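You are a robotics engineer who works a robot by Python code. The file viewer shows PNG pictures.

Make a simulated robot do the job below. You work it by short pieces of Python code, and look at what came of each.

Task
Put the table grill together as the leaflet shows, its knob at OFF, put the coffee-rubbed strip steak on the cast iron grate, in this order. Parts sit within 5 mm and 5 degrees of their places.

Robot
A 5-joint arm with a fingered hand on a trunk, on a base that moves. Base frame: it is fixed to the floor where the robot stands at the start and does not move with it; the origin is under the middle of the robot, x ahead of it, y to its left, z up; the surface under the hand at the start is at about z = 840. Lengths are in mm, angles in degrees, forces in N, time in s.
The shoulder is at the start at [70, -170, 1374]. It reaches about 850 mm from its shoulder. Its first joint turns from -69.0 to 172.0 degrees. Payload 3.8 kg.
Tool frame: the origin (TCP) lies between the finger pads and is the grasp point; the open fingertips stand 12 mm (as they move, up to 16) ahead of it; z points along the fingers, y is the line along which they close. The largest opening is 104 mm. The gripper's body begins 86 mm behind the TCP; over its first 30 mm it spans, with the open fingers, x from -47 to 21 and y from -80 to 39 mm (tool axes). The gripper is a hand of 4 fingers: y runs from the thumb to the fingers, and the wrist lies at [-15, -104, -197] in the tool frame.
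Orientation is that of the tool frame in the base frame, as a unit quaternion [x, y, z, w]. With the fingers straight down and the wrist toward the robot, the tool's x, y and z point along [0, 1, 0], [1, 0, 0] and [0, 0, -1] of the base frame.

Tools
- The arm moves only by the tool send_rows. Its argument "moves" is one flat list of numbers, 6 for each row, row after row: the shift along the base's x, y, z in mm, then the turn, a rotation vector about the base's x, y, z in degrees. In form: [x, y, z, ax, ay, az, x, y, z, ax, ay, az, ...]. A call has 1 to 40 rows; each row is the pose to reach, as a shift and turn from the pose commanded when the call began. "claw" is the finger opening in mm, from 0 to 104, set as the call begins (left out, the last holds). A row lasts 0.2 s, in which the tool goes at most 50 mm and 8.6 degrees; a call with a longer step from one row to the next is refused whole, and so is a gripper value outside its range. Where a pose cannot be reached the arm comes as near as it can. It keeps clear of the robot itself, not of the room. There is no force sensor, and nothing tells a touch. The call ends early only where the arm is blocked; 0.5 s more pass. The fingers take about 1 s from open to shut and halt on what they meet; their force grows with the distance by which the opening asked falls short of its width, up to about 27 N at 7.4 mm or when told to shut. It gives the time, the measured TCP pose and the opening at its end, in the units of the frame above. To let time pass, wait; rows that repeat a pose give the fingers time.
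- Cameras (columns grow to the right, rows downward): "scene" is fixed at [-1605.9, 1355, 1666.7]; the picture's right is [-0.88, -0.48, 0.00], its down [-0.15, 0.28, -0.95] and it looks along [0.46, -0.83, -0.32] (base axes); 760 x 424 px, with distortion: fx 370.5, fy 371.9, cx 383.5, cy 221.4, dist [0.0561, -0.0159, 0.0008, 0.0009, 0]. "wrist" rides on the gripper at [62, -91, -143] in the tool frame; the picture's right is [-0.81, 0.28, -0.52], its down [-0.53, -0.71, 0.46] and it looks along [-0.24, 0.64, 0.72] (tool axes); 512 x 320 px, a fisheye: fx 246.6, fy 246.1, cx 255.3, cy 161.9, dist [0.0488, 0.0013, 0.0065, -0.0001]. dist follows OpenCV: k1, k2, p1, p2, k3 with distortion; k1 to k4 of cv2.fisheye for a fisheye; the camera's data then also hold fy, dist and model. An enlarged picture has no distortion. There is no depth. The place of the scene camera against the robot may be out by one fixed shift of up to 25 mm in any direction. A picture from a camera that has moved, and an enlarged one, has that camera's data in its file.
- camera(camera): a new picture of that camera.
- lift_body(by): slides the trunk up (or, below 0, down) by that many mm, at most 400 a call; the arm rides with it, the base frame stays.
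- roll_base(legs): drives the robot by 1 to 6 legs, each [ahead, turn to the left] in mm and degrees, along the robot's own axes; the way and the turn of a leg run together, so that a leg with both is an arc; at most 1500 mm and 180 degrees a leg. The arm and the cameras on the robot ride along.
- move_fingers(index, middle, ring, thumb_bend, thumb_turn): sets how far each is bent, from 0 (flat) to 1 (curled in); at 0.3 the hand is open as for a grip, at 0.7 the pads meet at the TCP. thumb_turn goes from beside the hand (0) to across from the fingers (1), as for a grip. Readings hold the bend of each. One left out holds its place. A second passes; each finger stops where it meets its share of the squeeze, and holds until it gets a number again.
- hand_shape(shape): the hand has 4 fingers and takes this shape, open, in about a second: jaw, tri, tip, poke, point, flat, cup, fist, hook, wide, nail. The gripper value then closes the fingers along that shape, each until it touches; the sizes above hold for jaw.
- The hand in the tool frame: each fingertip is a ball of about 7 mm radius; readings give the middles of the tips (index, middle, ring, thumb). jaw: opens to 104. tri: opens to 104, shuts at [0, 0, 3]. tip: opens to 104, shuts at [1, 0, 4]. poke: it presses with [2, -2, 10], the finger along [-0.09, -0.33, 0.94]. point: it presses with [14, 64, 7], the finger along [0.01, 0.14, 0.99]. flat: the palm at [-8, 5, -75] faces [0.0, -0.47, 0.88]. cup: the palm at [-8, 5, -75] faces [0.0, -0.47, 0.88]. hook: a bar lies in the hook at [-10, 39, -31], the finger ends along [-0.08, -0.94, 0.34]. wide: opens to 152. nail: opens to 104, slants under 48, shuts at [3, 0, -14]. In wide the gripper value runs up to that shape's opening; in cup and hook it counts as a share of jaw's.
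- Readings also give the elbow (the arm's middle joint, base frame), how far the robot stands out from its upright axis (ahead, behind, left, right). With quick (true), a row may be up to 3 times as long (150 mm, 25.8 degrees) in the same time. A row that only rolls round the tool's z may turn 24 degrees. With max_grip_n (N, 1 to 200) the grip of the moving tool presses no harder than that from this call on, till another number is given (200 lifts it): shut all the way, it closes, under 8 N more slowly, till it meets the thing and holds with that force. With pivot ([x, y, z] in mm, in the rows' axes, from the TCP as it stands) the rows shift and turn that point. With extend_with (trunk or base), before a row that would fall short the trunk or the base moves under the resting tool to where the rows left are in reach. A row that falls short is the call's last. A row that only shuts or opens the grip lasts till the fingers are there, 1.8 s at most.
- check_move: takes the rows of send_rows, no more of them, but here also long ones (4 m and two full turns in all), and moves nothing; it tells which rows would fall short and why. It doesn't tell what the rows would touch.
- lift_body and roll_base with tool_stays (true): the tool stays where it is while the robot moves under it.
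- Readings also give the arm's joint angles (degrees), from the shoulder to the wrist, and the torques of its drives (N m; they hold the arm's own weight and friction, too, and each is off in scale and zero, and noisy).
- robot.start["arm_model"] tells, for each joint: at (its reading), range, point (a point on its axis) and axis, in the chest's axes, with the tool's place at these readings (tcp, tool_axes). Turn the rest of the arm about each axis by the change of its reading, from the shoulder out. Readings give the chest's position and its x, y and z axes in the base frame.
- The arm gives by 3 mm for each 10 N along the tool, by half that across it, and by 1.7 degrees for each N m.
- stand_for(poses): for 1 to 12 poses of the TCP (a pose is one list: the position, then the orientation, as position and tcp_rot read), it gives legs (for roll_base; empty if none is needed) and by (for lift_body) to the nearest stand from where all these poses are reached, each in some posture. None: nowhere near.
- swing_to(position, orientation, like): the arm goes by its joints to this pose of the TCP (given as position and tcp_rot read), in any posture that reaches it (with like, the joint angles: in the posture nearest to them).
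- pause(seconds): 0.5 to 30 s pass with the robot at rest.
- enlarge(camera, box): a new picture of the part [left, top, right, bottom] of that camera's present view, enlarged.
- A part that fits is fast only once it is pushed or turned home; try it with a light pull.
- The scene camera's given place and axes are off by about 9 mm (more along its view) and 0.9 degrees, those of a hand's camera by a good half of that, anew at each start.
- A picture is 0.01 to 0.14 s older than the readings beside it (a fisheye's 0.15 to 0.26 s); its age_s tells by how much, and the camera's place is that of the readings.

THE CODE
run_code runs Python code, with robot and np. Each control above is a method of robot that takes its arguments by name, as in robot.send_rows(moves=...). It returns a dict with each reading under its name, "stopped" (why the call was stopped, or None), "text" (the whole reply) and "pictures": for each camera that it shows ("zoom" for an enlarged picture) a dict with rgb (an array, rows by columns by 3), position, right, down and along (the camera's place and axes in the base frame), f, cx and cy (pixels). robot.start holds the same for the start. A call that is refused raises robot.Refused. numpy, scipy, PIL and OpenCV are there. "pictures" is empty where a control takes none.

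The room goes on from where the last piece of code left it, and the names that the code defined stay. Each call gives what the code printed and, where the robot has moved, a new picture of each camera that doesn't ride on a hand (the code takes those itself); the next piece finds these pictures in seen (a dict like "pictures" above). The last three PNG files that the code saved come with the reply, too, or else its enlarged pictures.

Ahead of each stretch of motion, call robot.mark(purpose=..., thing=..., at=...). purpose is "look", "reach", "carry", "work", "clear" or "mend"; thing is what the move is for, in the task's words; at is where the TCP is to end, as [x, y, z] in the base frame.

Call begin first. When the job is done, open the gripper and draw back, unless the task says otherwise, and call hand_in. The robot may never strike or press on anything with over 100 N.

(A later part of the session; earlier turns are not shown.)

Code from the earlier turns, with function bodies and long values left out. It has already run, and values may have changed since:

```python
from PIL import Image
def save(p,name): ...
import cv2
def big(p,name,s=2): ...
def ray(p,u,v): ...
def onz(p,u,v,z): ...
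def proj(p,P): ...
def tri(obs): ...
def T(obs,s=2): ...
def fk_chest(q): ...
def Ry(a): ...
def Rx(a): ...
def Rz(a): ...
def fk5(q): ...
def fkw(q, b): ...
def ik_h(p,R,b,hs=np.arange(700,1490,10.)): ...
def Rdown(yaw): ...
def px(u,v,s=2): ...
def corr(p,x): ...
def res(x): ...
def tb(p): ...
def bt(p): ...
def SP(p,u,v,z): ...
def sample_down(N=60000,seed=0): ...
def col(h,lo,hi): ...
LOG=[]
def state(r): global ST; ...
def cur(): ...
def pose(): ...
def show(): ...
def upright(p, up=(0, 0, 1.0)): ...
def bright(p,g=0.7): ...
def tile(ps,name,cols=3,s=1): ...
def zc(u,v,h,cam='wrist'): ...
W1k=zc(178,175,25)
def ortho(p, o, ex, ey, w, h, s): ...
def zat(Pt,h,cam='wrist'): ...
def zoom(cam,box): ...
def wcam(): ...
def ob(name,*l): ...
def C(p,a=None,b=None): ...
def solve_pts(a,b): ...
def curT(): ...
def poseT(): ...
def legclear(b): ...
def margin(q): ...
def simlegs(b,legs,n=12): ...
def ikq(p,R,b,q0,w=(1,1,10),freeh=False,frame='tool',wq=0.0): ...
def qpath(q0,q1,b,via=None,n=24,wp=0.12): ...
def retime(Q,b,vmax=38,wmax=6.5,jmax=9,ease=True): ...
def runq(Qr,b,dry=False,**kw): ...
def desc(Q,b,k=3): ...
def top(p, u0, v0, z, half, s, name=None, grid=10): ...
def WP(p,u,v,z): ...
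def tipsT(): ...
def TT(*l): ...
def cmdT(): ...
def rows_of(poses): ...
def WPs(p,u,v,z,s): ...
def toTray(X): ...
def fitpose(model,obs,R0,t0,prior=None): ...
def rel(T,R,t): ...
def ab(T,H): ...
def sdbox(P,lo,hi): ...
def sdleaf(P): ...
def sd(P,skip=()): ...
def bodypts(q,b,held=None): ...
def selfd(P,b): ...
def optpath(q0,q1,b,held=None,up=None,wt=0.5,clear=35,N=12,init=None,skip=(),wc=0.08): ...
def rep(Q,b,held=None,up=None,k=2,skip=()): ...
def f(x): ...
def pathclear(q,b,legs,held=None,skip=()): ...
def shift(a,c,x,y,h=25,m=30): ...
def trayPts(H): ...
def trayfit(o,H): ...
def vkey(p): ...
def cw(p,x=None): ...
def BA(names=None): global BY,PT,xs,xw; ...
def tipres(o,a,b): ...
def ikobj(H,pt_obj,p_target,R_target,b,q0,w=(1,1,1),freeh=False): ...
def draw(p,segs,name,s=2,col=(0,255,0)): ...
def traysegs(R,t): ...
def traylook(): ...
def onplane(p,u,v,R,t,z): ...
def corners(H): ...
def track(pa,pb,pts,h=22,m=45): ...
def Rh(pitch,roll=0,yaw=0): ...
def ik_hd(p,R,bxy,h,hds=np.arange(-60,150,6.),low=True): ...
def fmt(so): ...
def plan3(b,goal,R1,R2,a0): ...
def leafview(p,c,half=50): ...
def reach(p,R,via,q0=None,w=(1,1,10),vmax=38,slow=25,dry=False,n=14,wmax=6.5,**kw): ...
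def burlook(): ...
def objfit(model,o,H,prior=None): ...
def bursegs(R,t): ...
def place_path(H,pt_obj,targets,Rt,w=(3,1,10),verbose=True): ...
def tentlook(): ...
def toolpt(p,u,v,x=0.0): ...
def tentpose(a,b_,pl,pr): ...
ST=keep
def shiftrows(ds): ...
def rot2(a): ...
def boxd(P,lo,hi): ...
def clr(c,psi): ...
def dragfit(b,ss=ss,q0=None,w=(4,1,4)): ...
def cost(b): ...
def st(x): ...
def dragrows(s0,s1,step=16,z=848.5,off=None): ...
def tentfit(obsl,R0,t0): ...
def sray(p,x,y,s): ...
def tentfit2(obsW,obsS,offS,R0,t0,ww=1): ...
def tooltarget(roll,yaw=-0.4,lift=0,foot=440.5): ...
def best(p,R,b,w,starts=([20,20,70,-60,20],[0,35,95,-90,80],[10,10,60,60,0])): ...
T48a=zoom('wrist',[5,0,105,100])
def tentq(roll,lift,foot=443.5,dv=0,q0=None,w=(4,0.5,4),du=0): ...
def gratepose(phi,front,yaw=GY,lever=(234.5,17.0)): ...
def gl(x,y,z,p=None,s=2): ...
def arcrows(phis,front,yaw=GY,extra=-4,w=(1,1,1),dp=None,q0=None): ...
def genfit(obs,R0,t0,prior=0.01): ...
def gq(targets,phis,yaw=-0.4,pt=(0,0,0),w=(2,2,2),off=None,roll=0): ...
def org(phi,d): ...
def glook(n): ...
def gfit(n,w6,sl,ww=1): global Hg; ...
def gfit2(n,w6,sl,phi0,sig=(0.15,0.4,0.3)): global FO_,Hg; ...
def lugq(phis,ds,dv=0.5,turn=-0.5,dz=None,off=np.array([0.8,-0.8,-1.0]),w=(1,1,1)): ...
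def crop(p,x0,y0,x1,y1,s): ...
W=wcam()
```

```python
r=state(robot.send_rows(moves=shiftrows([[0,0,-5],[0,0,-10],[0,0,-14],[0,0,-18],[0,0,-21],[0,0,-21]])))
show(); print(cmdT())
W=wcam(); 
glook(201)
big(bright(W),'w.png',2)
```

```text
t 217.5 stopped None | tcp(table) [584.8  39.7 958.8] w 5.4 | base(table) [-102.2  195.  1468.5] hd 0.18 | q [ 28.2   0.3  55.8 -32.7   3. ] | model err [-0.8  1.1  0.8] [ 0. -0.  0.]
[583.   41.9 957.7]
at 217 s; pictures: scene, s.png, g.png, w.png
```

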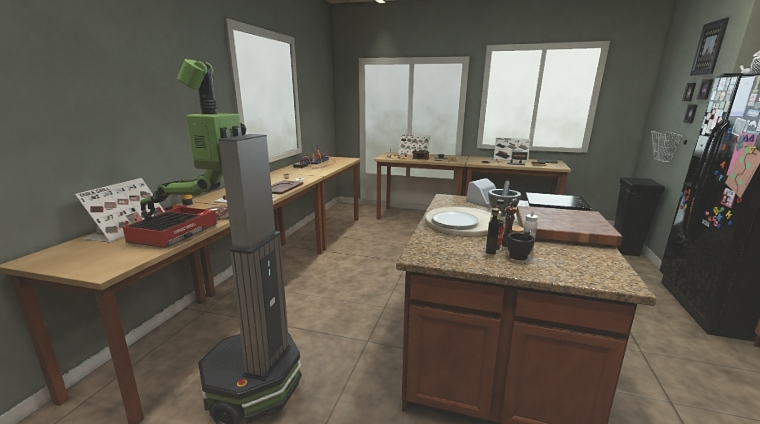

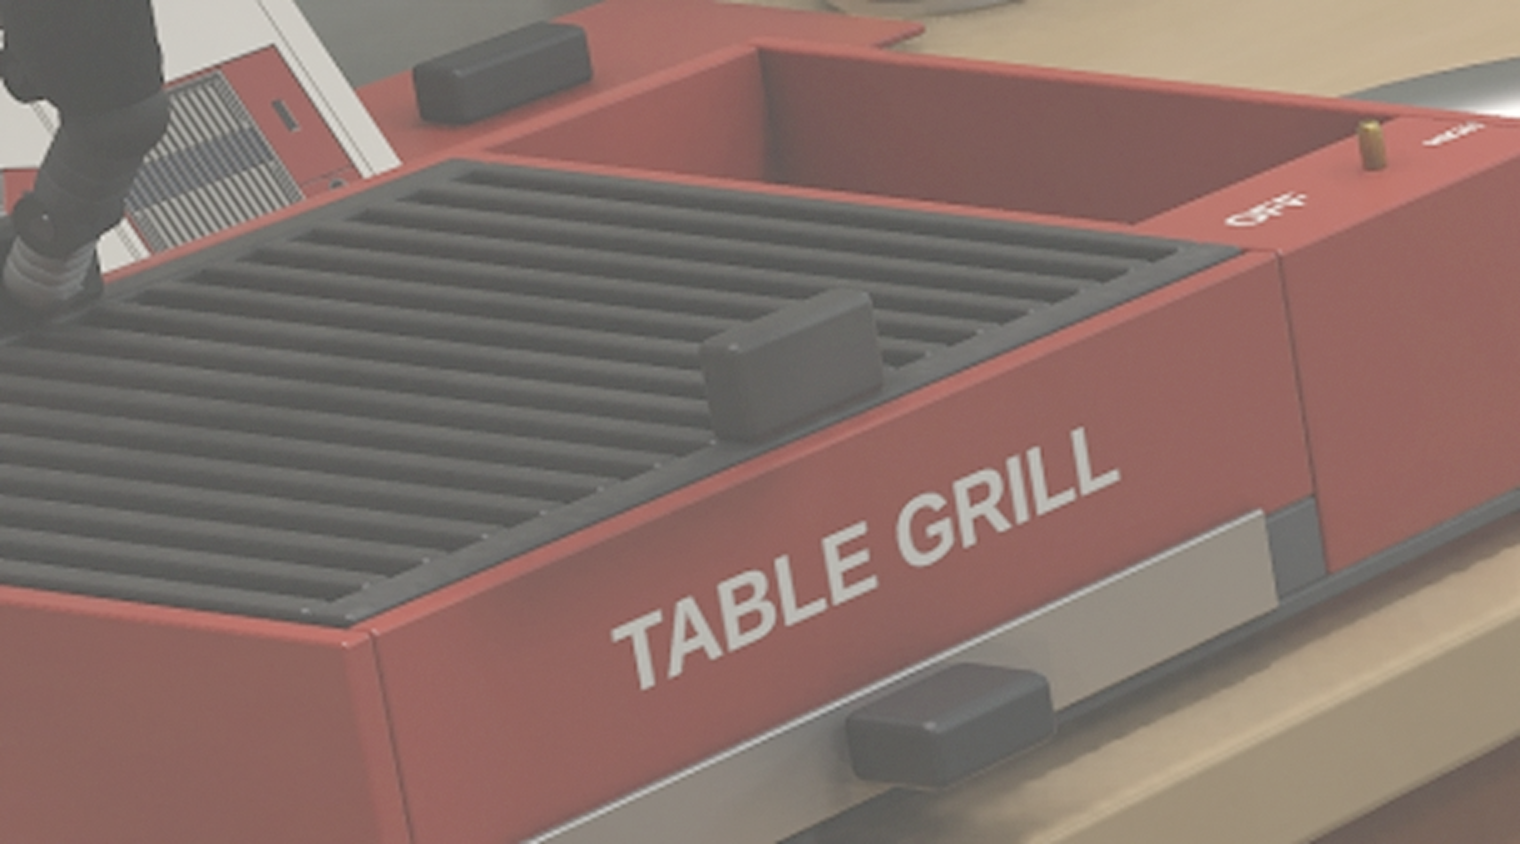

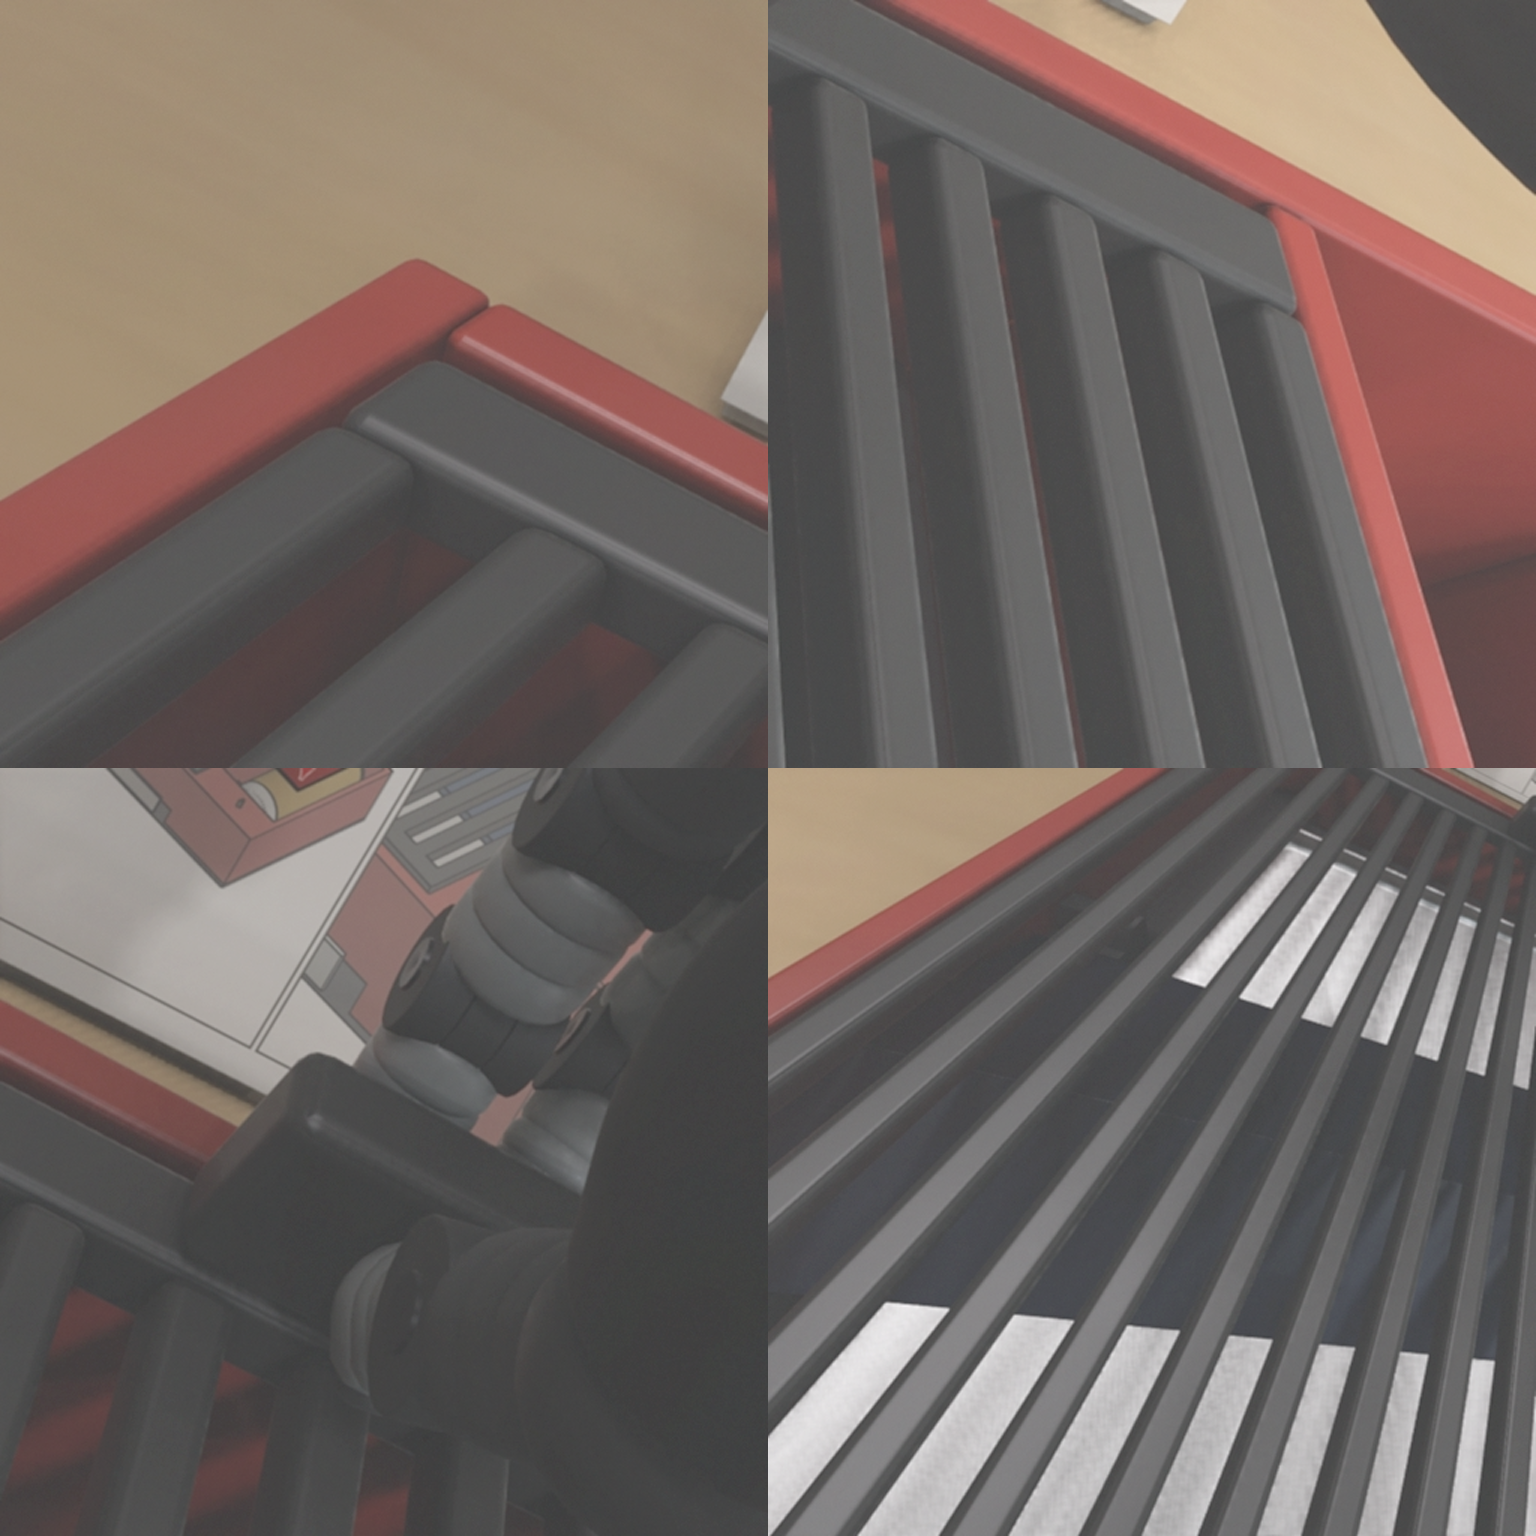

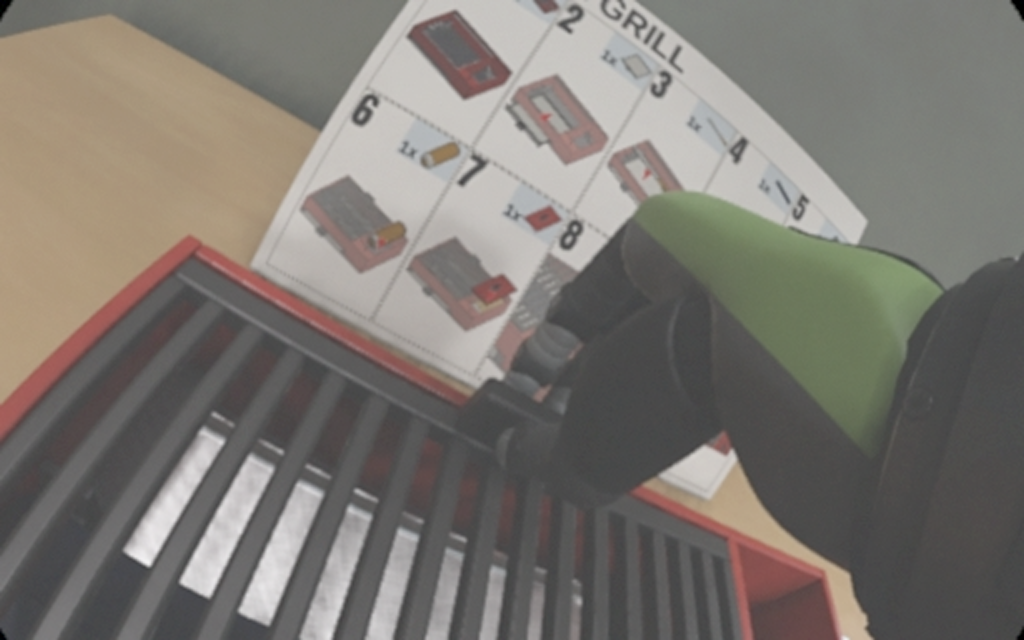

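```python
robot.mark(purpose="clear",thing="cast iron grate",at=bt([575,41,1040]).tolist())
r=state(robot.send_rows(moves=shiftrows([[0,0,0],[0,0,0],[0,0,1],[0,0,8],[-2,0,25],[-5,0,52],[-8,0,80],[-8,0,80]]),claw=32))
show(); print(cmdT())
W=wcam(); 
glook(202)
big(bright(W),'w.png',2)
```

```text
t 220.8 stopped None | tcp(table) [ 574.2   41.4 1037.3] w 33.1 | base(table) [-103.4  194.9 1467.7] hd 0.19 | q [ 25.4   0.4  76.1 -50.2   3.1] | model err [-0.3 -1.3 -0.7] [ 0.1 -0.1 -0.1]
[ 575.2   41.3 1037.3]
at 221 s; pictures: scene, s.png, g.png, w.png
```

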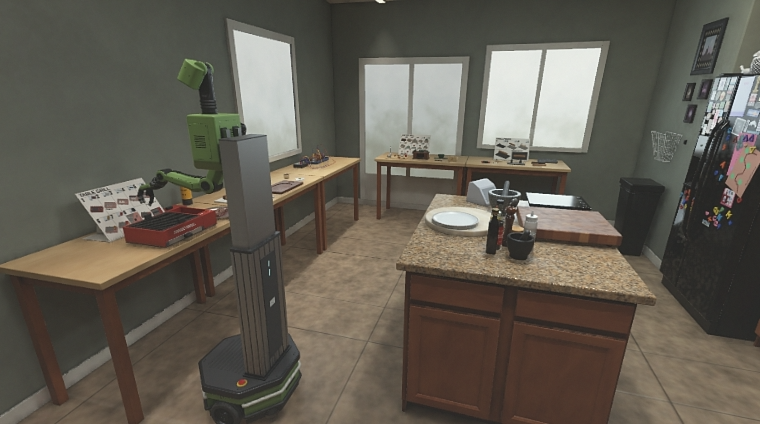

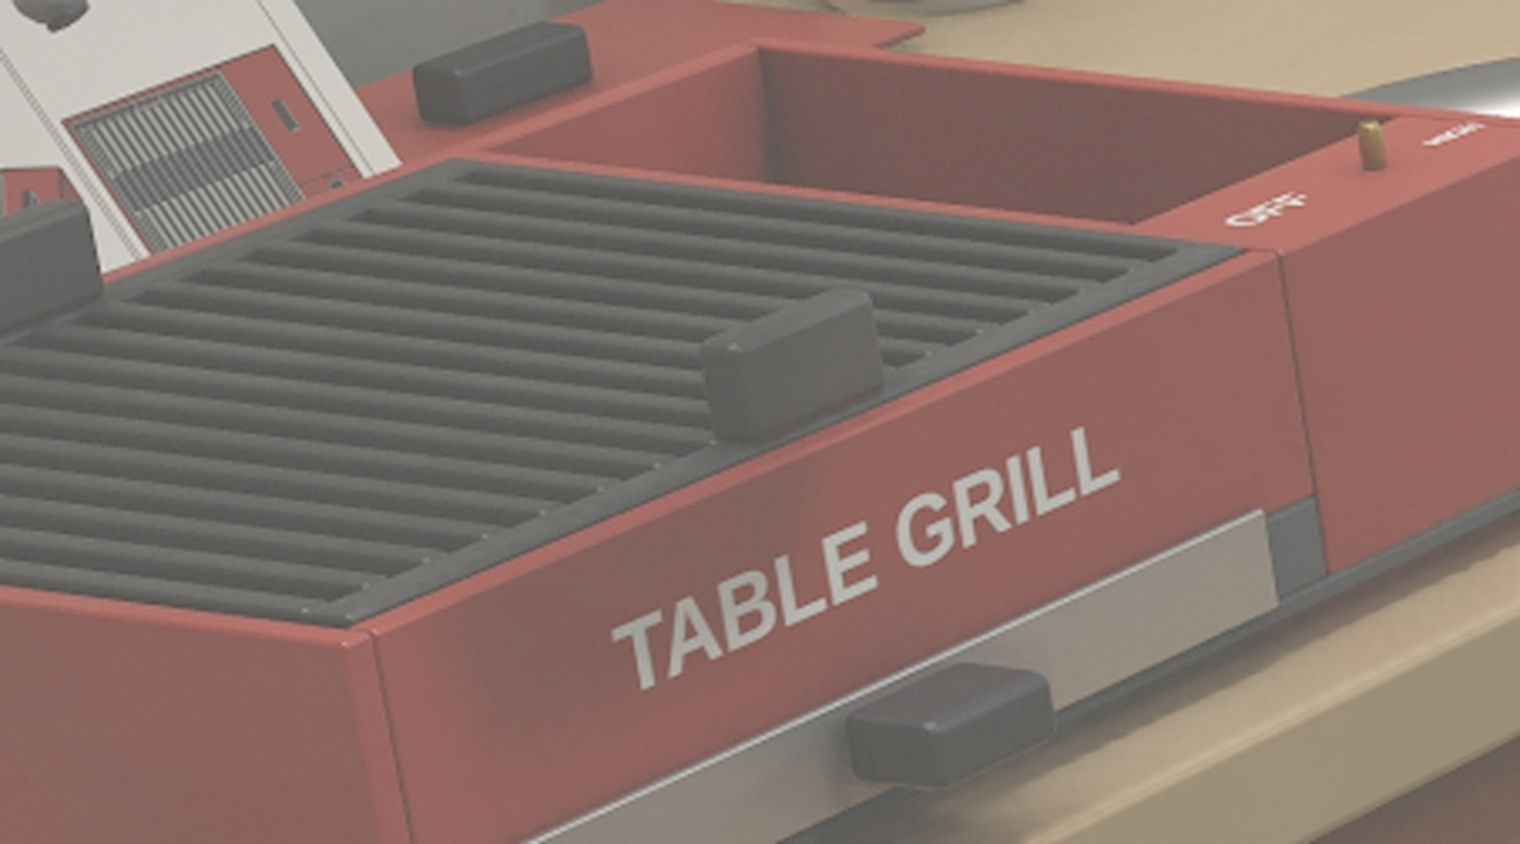

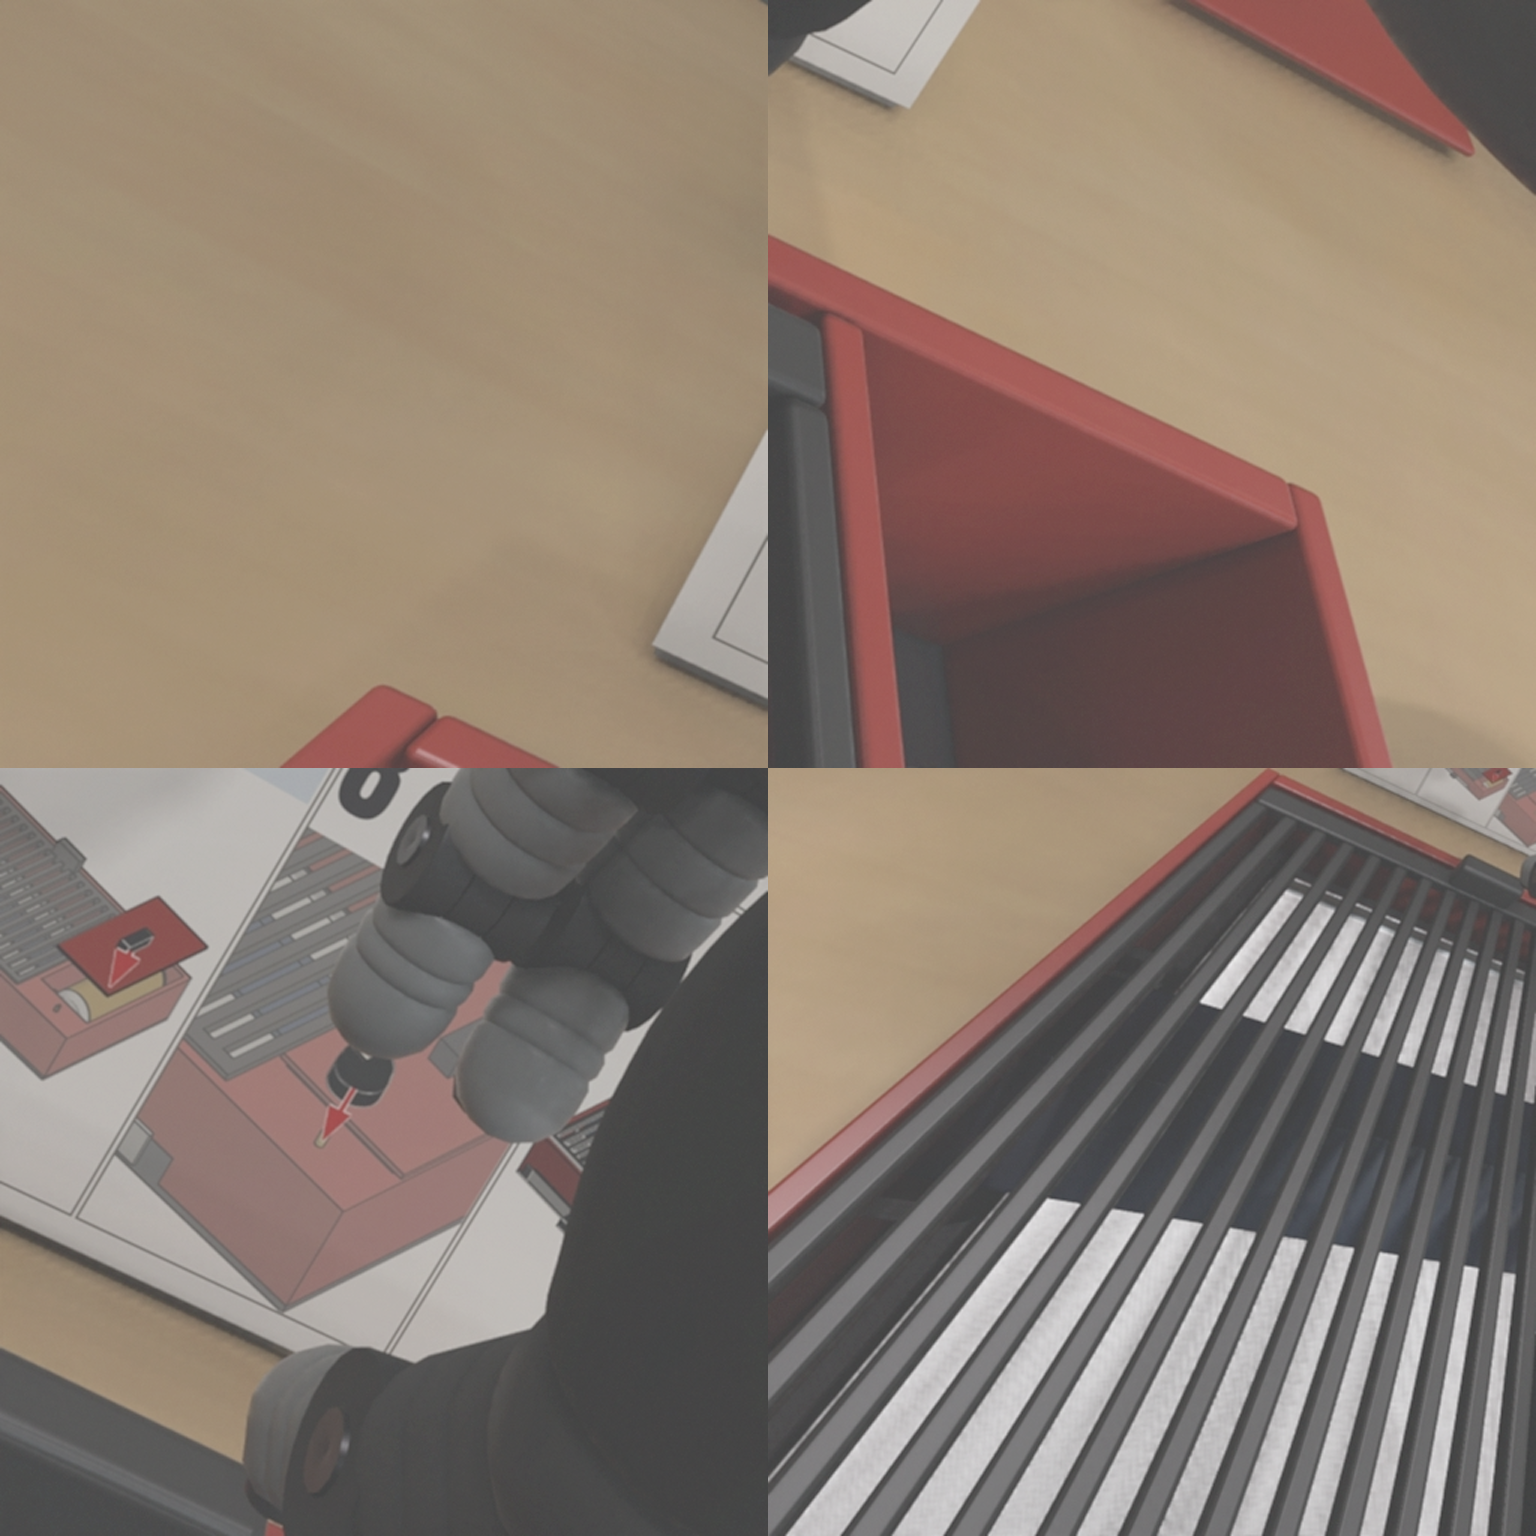

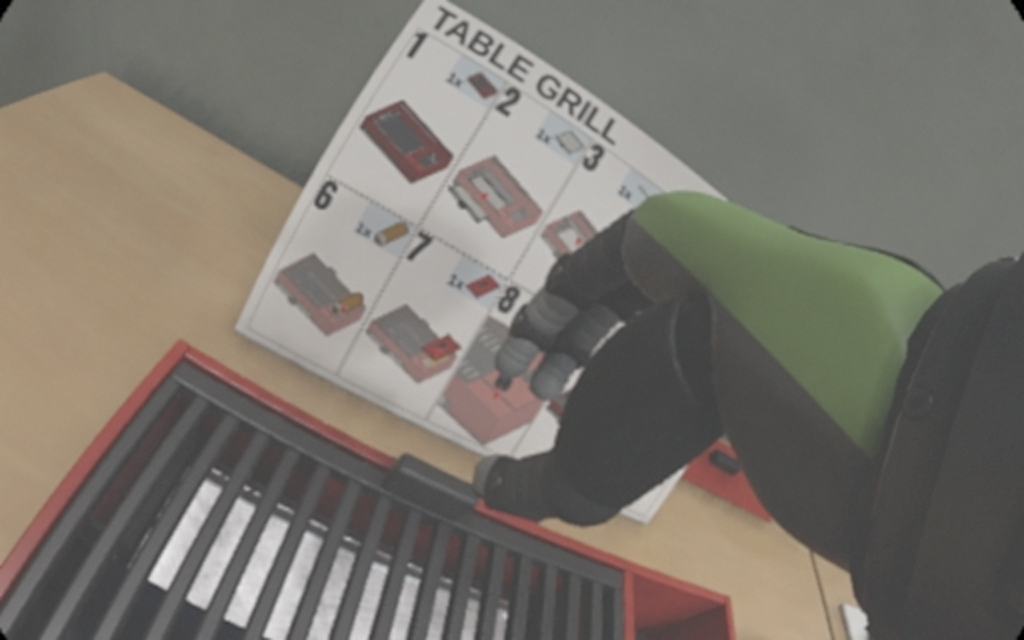

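```python
a=zoom('wrist',[130,95,210,175]); b_=zoom('wrist',[175,125,255,205]); tile([bright(a),bright(b_)],'g.png',2,1.5)
a=zoom('wrist',[155,135,195,175]); b_=zoom('wrist',[180,100,215,135]); tile([bright(a),bright(b_)],'g2.png',2,1.5)
```

```text
at 221 s; pictures: g.png, g2.png
```

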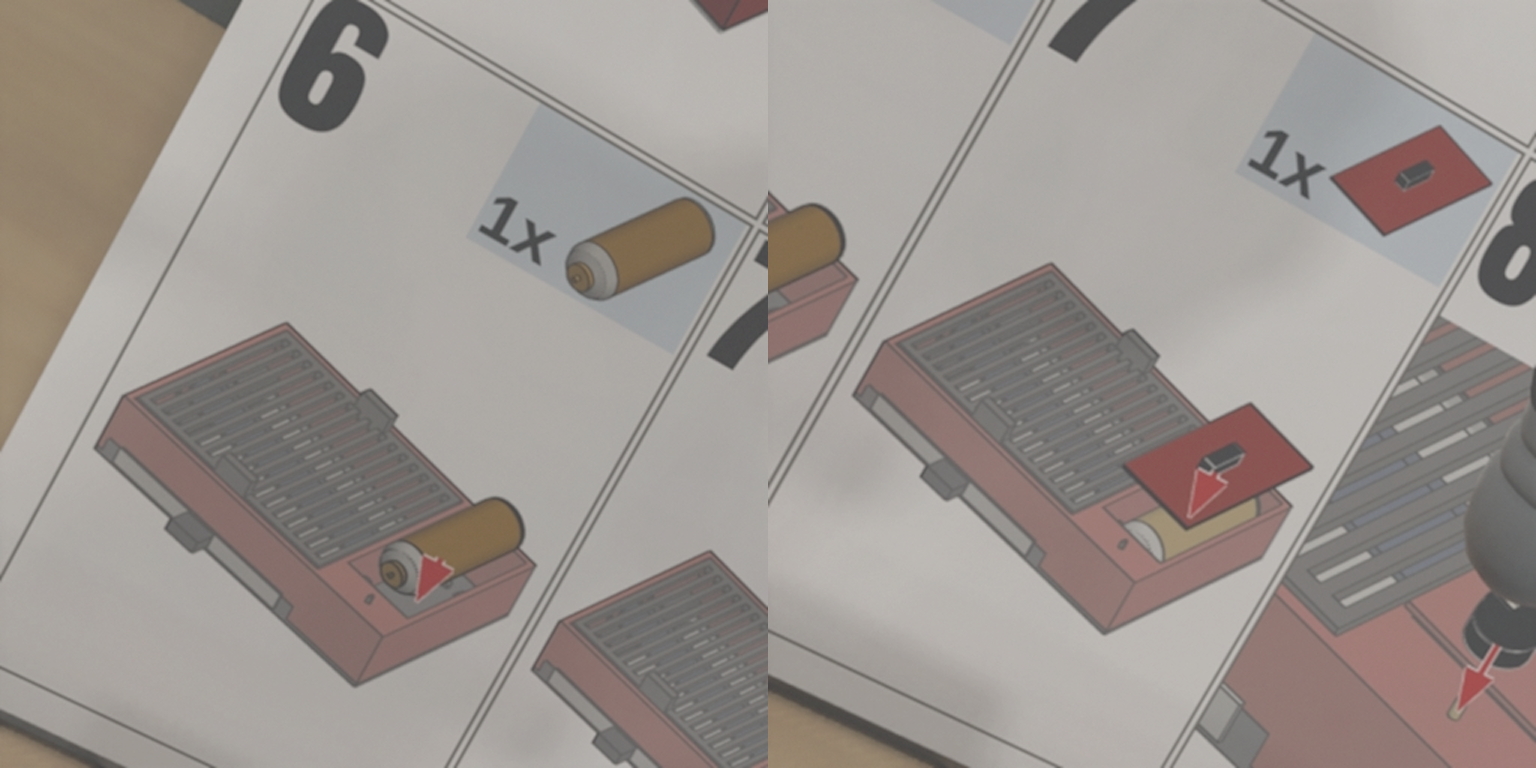

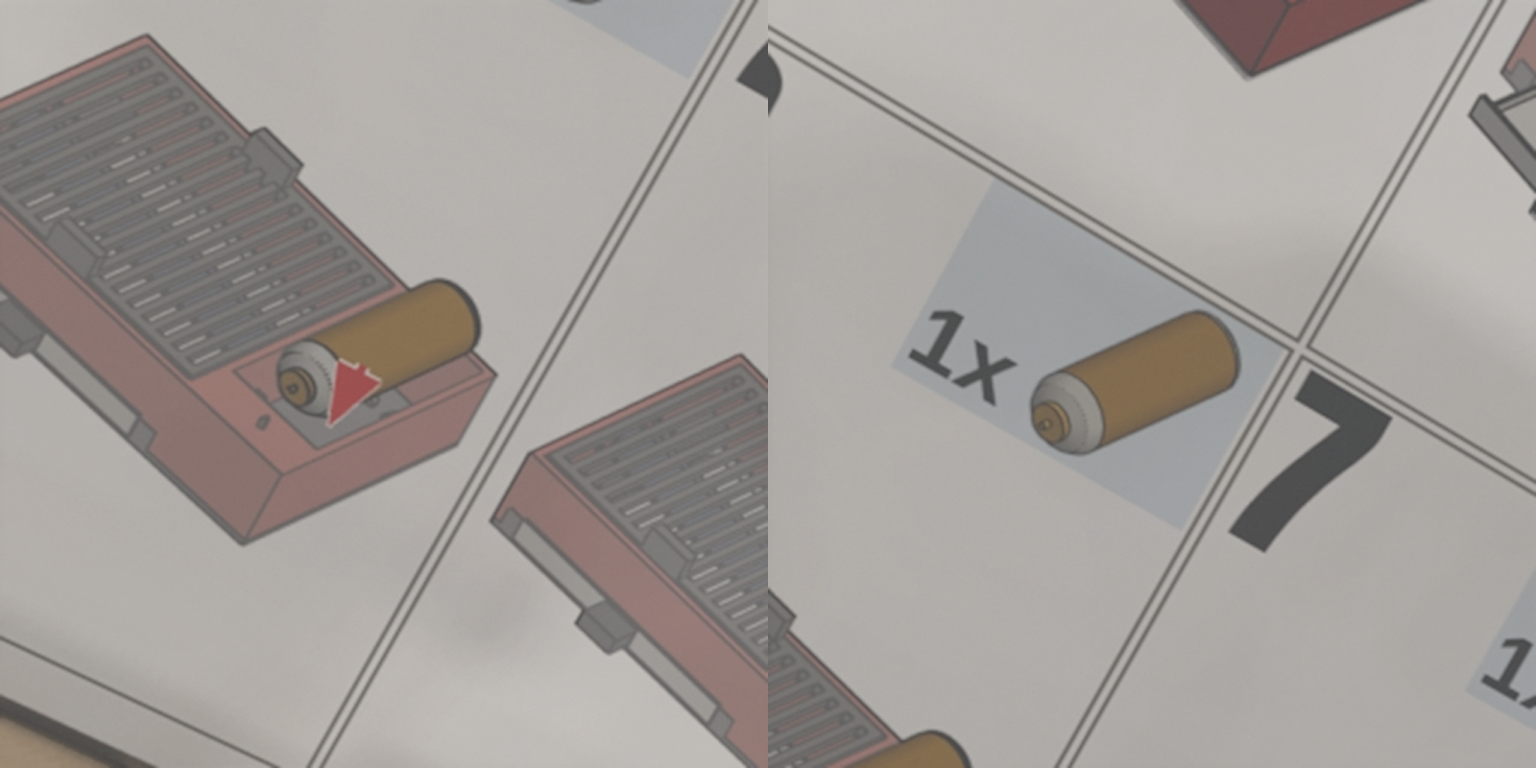

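```python
S=zat([545,41,1090],22,'scene'); big(bright(S,0.5),'s.png',1.8); Shand=S
print({k:v for k,v in ST.items() if k not in('pictures','text')})
big(bright(T48a,0.55),'a.png',1.5); big(bright(W1k,0.55),'b.png',1.5)
```

```text
{'stopped': None, 'time_s': 220.8, 'position': [550.2, 169.5, 1037.3], 'tcp_rot': [0.632, 0.765, 0.106, 0.065], 'width': 33.1, 'shape': 'tri', 'bend': [0.57, 0.58, 0.95, 0.57, 1.0], 'fingertips': [[8.3, 23.8, 3.8], [-9.3, 23.0, 4.0], [-24.6, -7.5, -56.3], [0.5, -24.5, 3.2]], 'joint angles': [25.4, 0.4, 0.0, 76.1, 0.0, -50.2, 3.1], 'joint torques': [15.58, -0.7, -1.19, 5.68, 0.09, 1.04, 0.07], 'elbow': [130.2, 57.3, 1177.2], "joints allow a turn about the tool's z of": [0.0, 0.0], 'trunk travel left (down, up)': [-921.0, 19.0], 'robot x, y, heading': [-147.3, 164.9, 13.4], 'stands out': [728.0, 272.0, 309.0, 309.0], 'chest position': [-144.6, 166.6, 1467.7], 'chest axes': [[0.9736, 0.2281, -0.0001], [-0.2281, 0.9736, 0.0001], [0.0001, -0.0001, 1.0]]}
at 221 s; pictures: s.png, a.png, b.png
```

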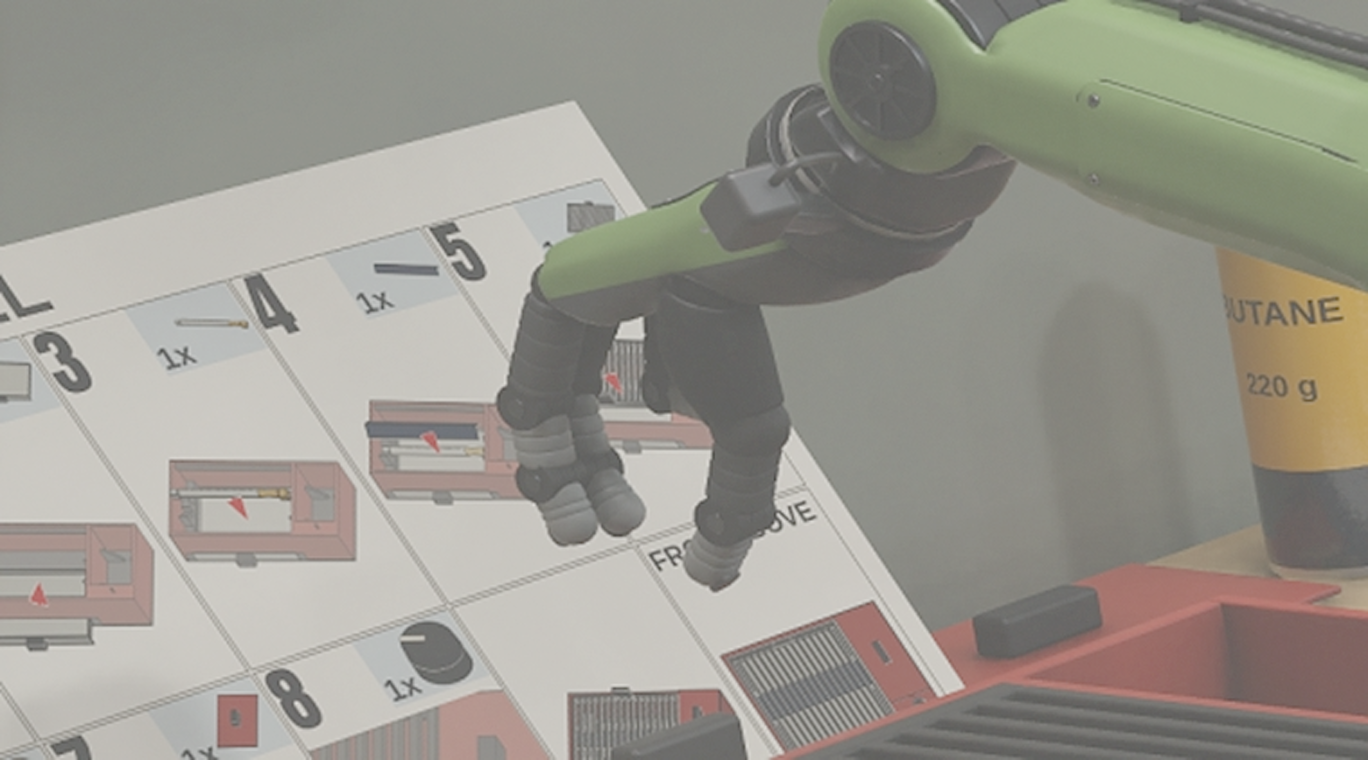

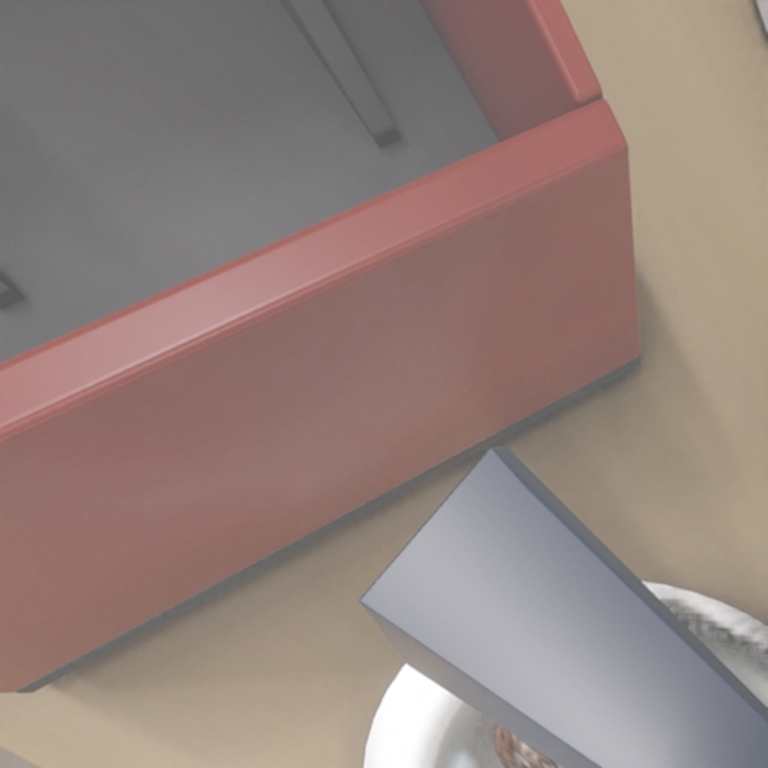

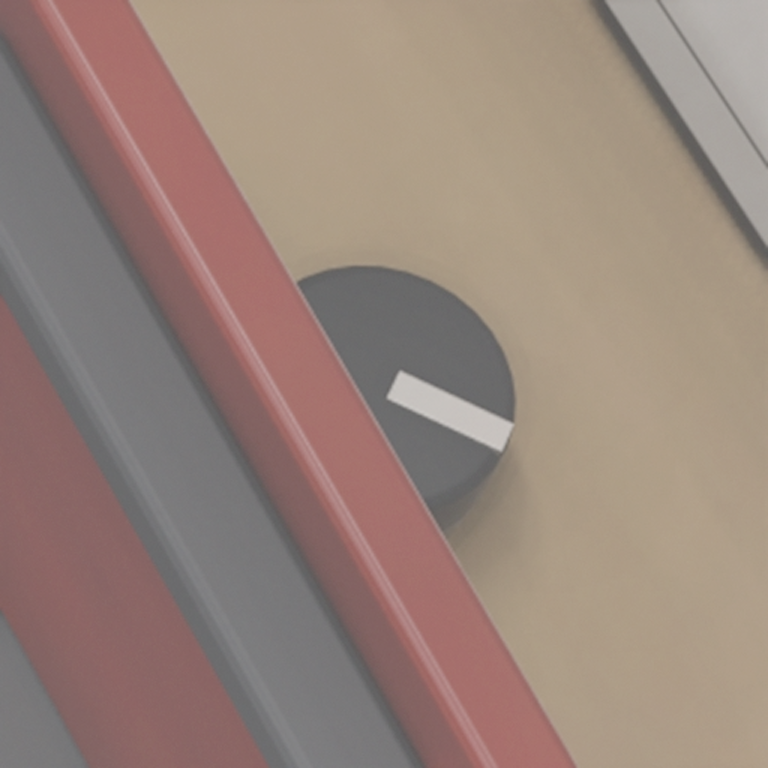

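```python
p,R=poseT()
def onx(x,y,xt,pic=Shand,s=1.8):
    o,d=sray(pic,x,y,s); o=R.T@(o-p); d=R.T@d; t=(xt-o[0])/d[0]; return o+t*d
for n,x,y,xt in [('itip',570,519,8.3),('mtip',620,510,-9.3),('ttip',712,562,0.5),('iDIP',528,483,17),('iPIP',512,405,18),('iDIPc',545,476,9),('iPIPc',535,398,9),('iMCP',562,285,10),('tIP',707,522,9),('tIPc',728,515,1),('tMCPc',752,425,2),('tCMC',705,300,5)]:
    print(n,np.round(onx(x,y,xt),1))
seenb={}
for l in LOG:
    if 'bend' in l and l.get('shape') in('jaw','tri'):
        seenb[(l['shape'],round(l['bend'][0],2))]=(l['width'],l['bend'],l['fingertips'][0],l['fingertips'][3])
for k in sorted(seenb): print(k,seenb[k])
big(bright(crop(Shand,250,140,470,350,1),0.4),'s.png',4) if False else None
im=np.asarray(bright(Shand,0.4)['rgb']).astype('uint8')[140:340,250:470]; Image.fromarray(cv2.resize(im,None,fx=5,fy=5,interpolation=cv2.INTER_CUBIC)).save('s.png')
```

```text
itip [ 8.3 23.5  1.5]
mtip [-9.3 22.2  2.2]
ttip [  0.5 -26.6   1. ]
iDIP [ 17.   31.5 -10.6]
iPIP [ 18.   37.7 -36.4]
iDIPc [  9.   33.4 -10.5]
iPIPc [  9.   38.3 -36.5]
iMCP [ 10.   27.4 -80.3]
tIP [  9.  -33.  -17.7]
tIPc [  1.  -33.  -18.2]
tMCPc [  2.  -42.3 -53.7]
tCMC [  5.  -24.9 -92. ]
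('jaw', 0.3) (103.7, [0.3, 0.3, 0.3, 0.3, 0.97], [6.3, 57.8, 2.9], [0.6, -59.1, 2.5])
('jaw', 0.31) (101.1, [0.31, 0.3, 0.3, 0.32, 0.97], [5.7, 56.3, 3.0], [0.0, -59.0, 1.8])
('jaw', 0.49) (53.6, [0.49, 0.5, 0.49, 0.5, 1.0], [6.1, 34.6, 3.2], [-0.3, -34.8, 2.9])
('jaw', 0.54) (39.3, [0.54, 0.55, 0.54, 0.55, 1.0], [5.1, 28.5, 4.4], [-0.5, -28.5, 2.6])
('jaw', 0.64) (17.3, [0.64, 0.64, 0.64, 0.63, 1.0], [5.0, 14.6, 3.4], [0.6, -15.9, 2.8])
('tri', 0.31) (97.1, [0.31, 0.32, 0.95, 0.33, 0.97], [9.1, 57.3, 3.6], [0.8, -58.3, 2.5])
('tri', 0.32) (97.5, [0.32, 0.3, 0.93, 0.34, 0.97], [9.3, 55.7, 3.9], [0.2, -59.5, 2.1])
('tri', 0.33) (98.2, [0.33, 0.35, 0.95, 0.32, 0.97], [6.9, 54.9, 4.4], [1.0, -59.3, 1.8])
('tri', 0.4) (77.0, [0.4, 0.41, 0.95, 0.4, 0.99], [8.4, 45.7, 3.8], [-0.2, -45.7, 3.3])
('tri', 0.44) (67.0, [0.44, 0.44, 0.95, 0.45, 0.99], [9.3, 41.4, 3.2], [1.0, -41.2, 2.4])
('tri', 0.45) (63.8, [0.45, 0.45, 0.95, 0.46, 0.99], [8.4, 40.0, 3.4], [0.0, -40.3, 3.4])
('tri', 0.46) (60.8, [0.46, 0.46, 0.95, 0.48, 0.99], [9.0, 37.4, 4.2], [0.3, -37.1, 2.1])
('tri', 0.47) (59.3, [0.47, 0.46, 0.95, 0.48, 1.0], [7.4, 37.6, 4.1], [-0.2, -38.6, 2.1])
('tri', 0.48) (56.1, [0.48, 0.5, 0.95, 0.48, 1.0], [9.0, 35.0, 5.1], [0.2, -38.1, 3.5])
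('tri', 0.49) (51.5, [0.49, 0.5, 1.0, 0.5, 1.0], [9.2, 33.9, 4.1], [0.1, -33.0, 2.6])
('tri', 0.5) (49.6, [0.5, 0.5, 0.99, 0.5, 1.0], [8.9, 32.3, 3.7], [-0.6, -31.9, 3.3])
('tri', 0.51) (50.1, [0.51, 0.51, 0.99, 0.5, 1.0], [8.9, 31.7, 4.9], [1.0, -33.3, 3.3])
('tri', 0.52) (46.0, [0.52, 0.54, 0.95, 0.51, 1.0], [8.5, 28.9, 4.7], [-0.2, -30.6, 2.7])
('tri', 0.53) (44.1, [0.53, 0.53, 0.95, 0.53, 1.0], [8.1, 29.8, 4.3], [-0.1, -30.0, 3.4])
('tri', 0.54) (47.1, [0.54, 0.52, 0.99, 0.52, 1.0], [7.6, 28.3, 4.4], [-0.2, -33.1, 4.4])
('tri', 0.56) (38.9, [0.56, 0.56, 0.95, 0.55, 1.0], [9.1, 26.2, 4.1], [-0.1, -26.2, 2.1])
('tri', 0.57) (33.1, [0.57, 0.58, 0.95, 0.57, 1.0], [8.3, 23.8, 3.8], [0.5, -24.5, 3.2])
('tri', 0.58) (29.1, [0.58, 0.59, 0.95, 0.58, 1.0], [7.9, 21.7, 3.9], [-0.7, -22.5, 3.4])
('tri', 0.59) (35.6, [0.59, 0.59, 0.99, 0.56, 1.0], [8.2, 21.9, 3.8], [-0.6, -26.2, 3.0])
('tri', 0.61) (19.9, [0.61, 0.63, 1.0, 0.6, 1.0], [9.9, 17.9, 4.0], [3.3, -19.3, 2.6])
('tri', 0.62) (20.3, [0.62, 0.62, 1.0, 0.62, 1.0], [9.9, 17.0, 4.7], [-1.2, -20.4, 3.1])
('tri', 0.64) (32.1, [0.64, 0.67, 1.0, 0.57, 1.0], [7.6, 17.4, 1.2], [0.6, -19.8, 1.8])
('tri', 0.68) (5.4, [0.68, 0.68, 1.0, 0.65, 1.0], [3.8, 8.6, 4.8], [-2.0, -10.0, 2.1])
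('tri', 0.69) (5.7, [0.69, 0.68, 1.0, 0.65, 1.0], [5.3, 8.4, 4.0], [-1.4, -12.0, 2.4])
('tri', 0.7) (4.6, [0.7, 0.7, 1.0, 0.64, 1.0], [6.9, 6.3, 3.2], [-0.6, -13.4, 1.8])
('tri', 0.71) (3.9, [0.71, 0.71, 1.0, 0.63, 1.0], [7.5, 4.0, 1.9], [-2.3, -15.6, 2.4])
at 221 s; pictures: s.png
```

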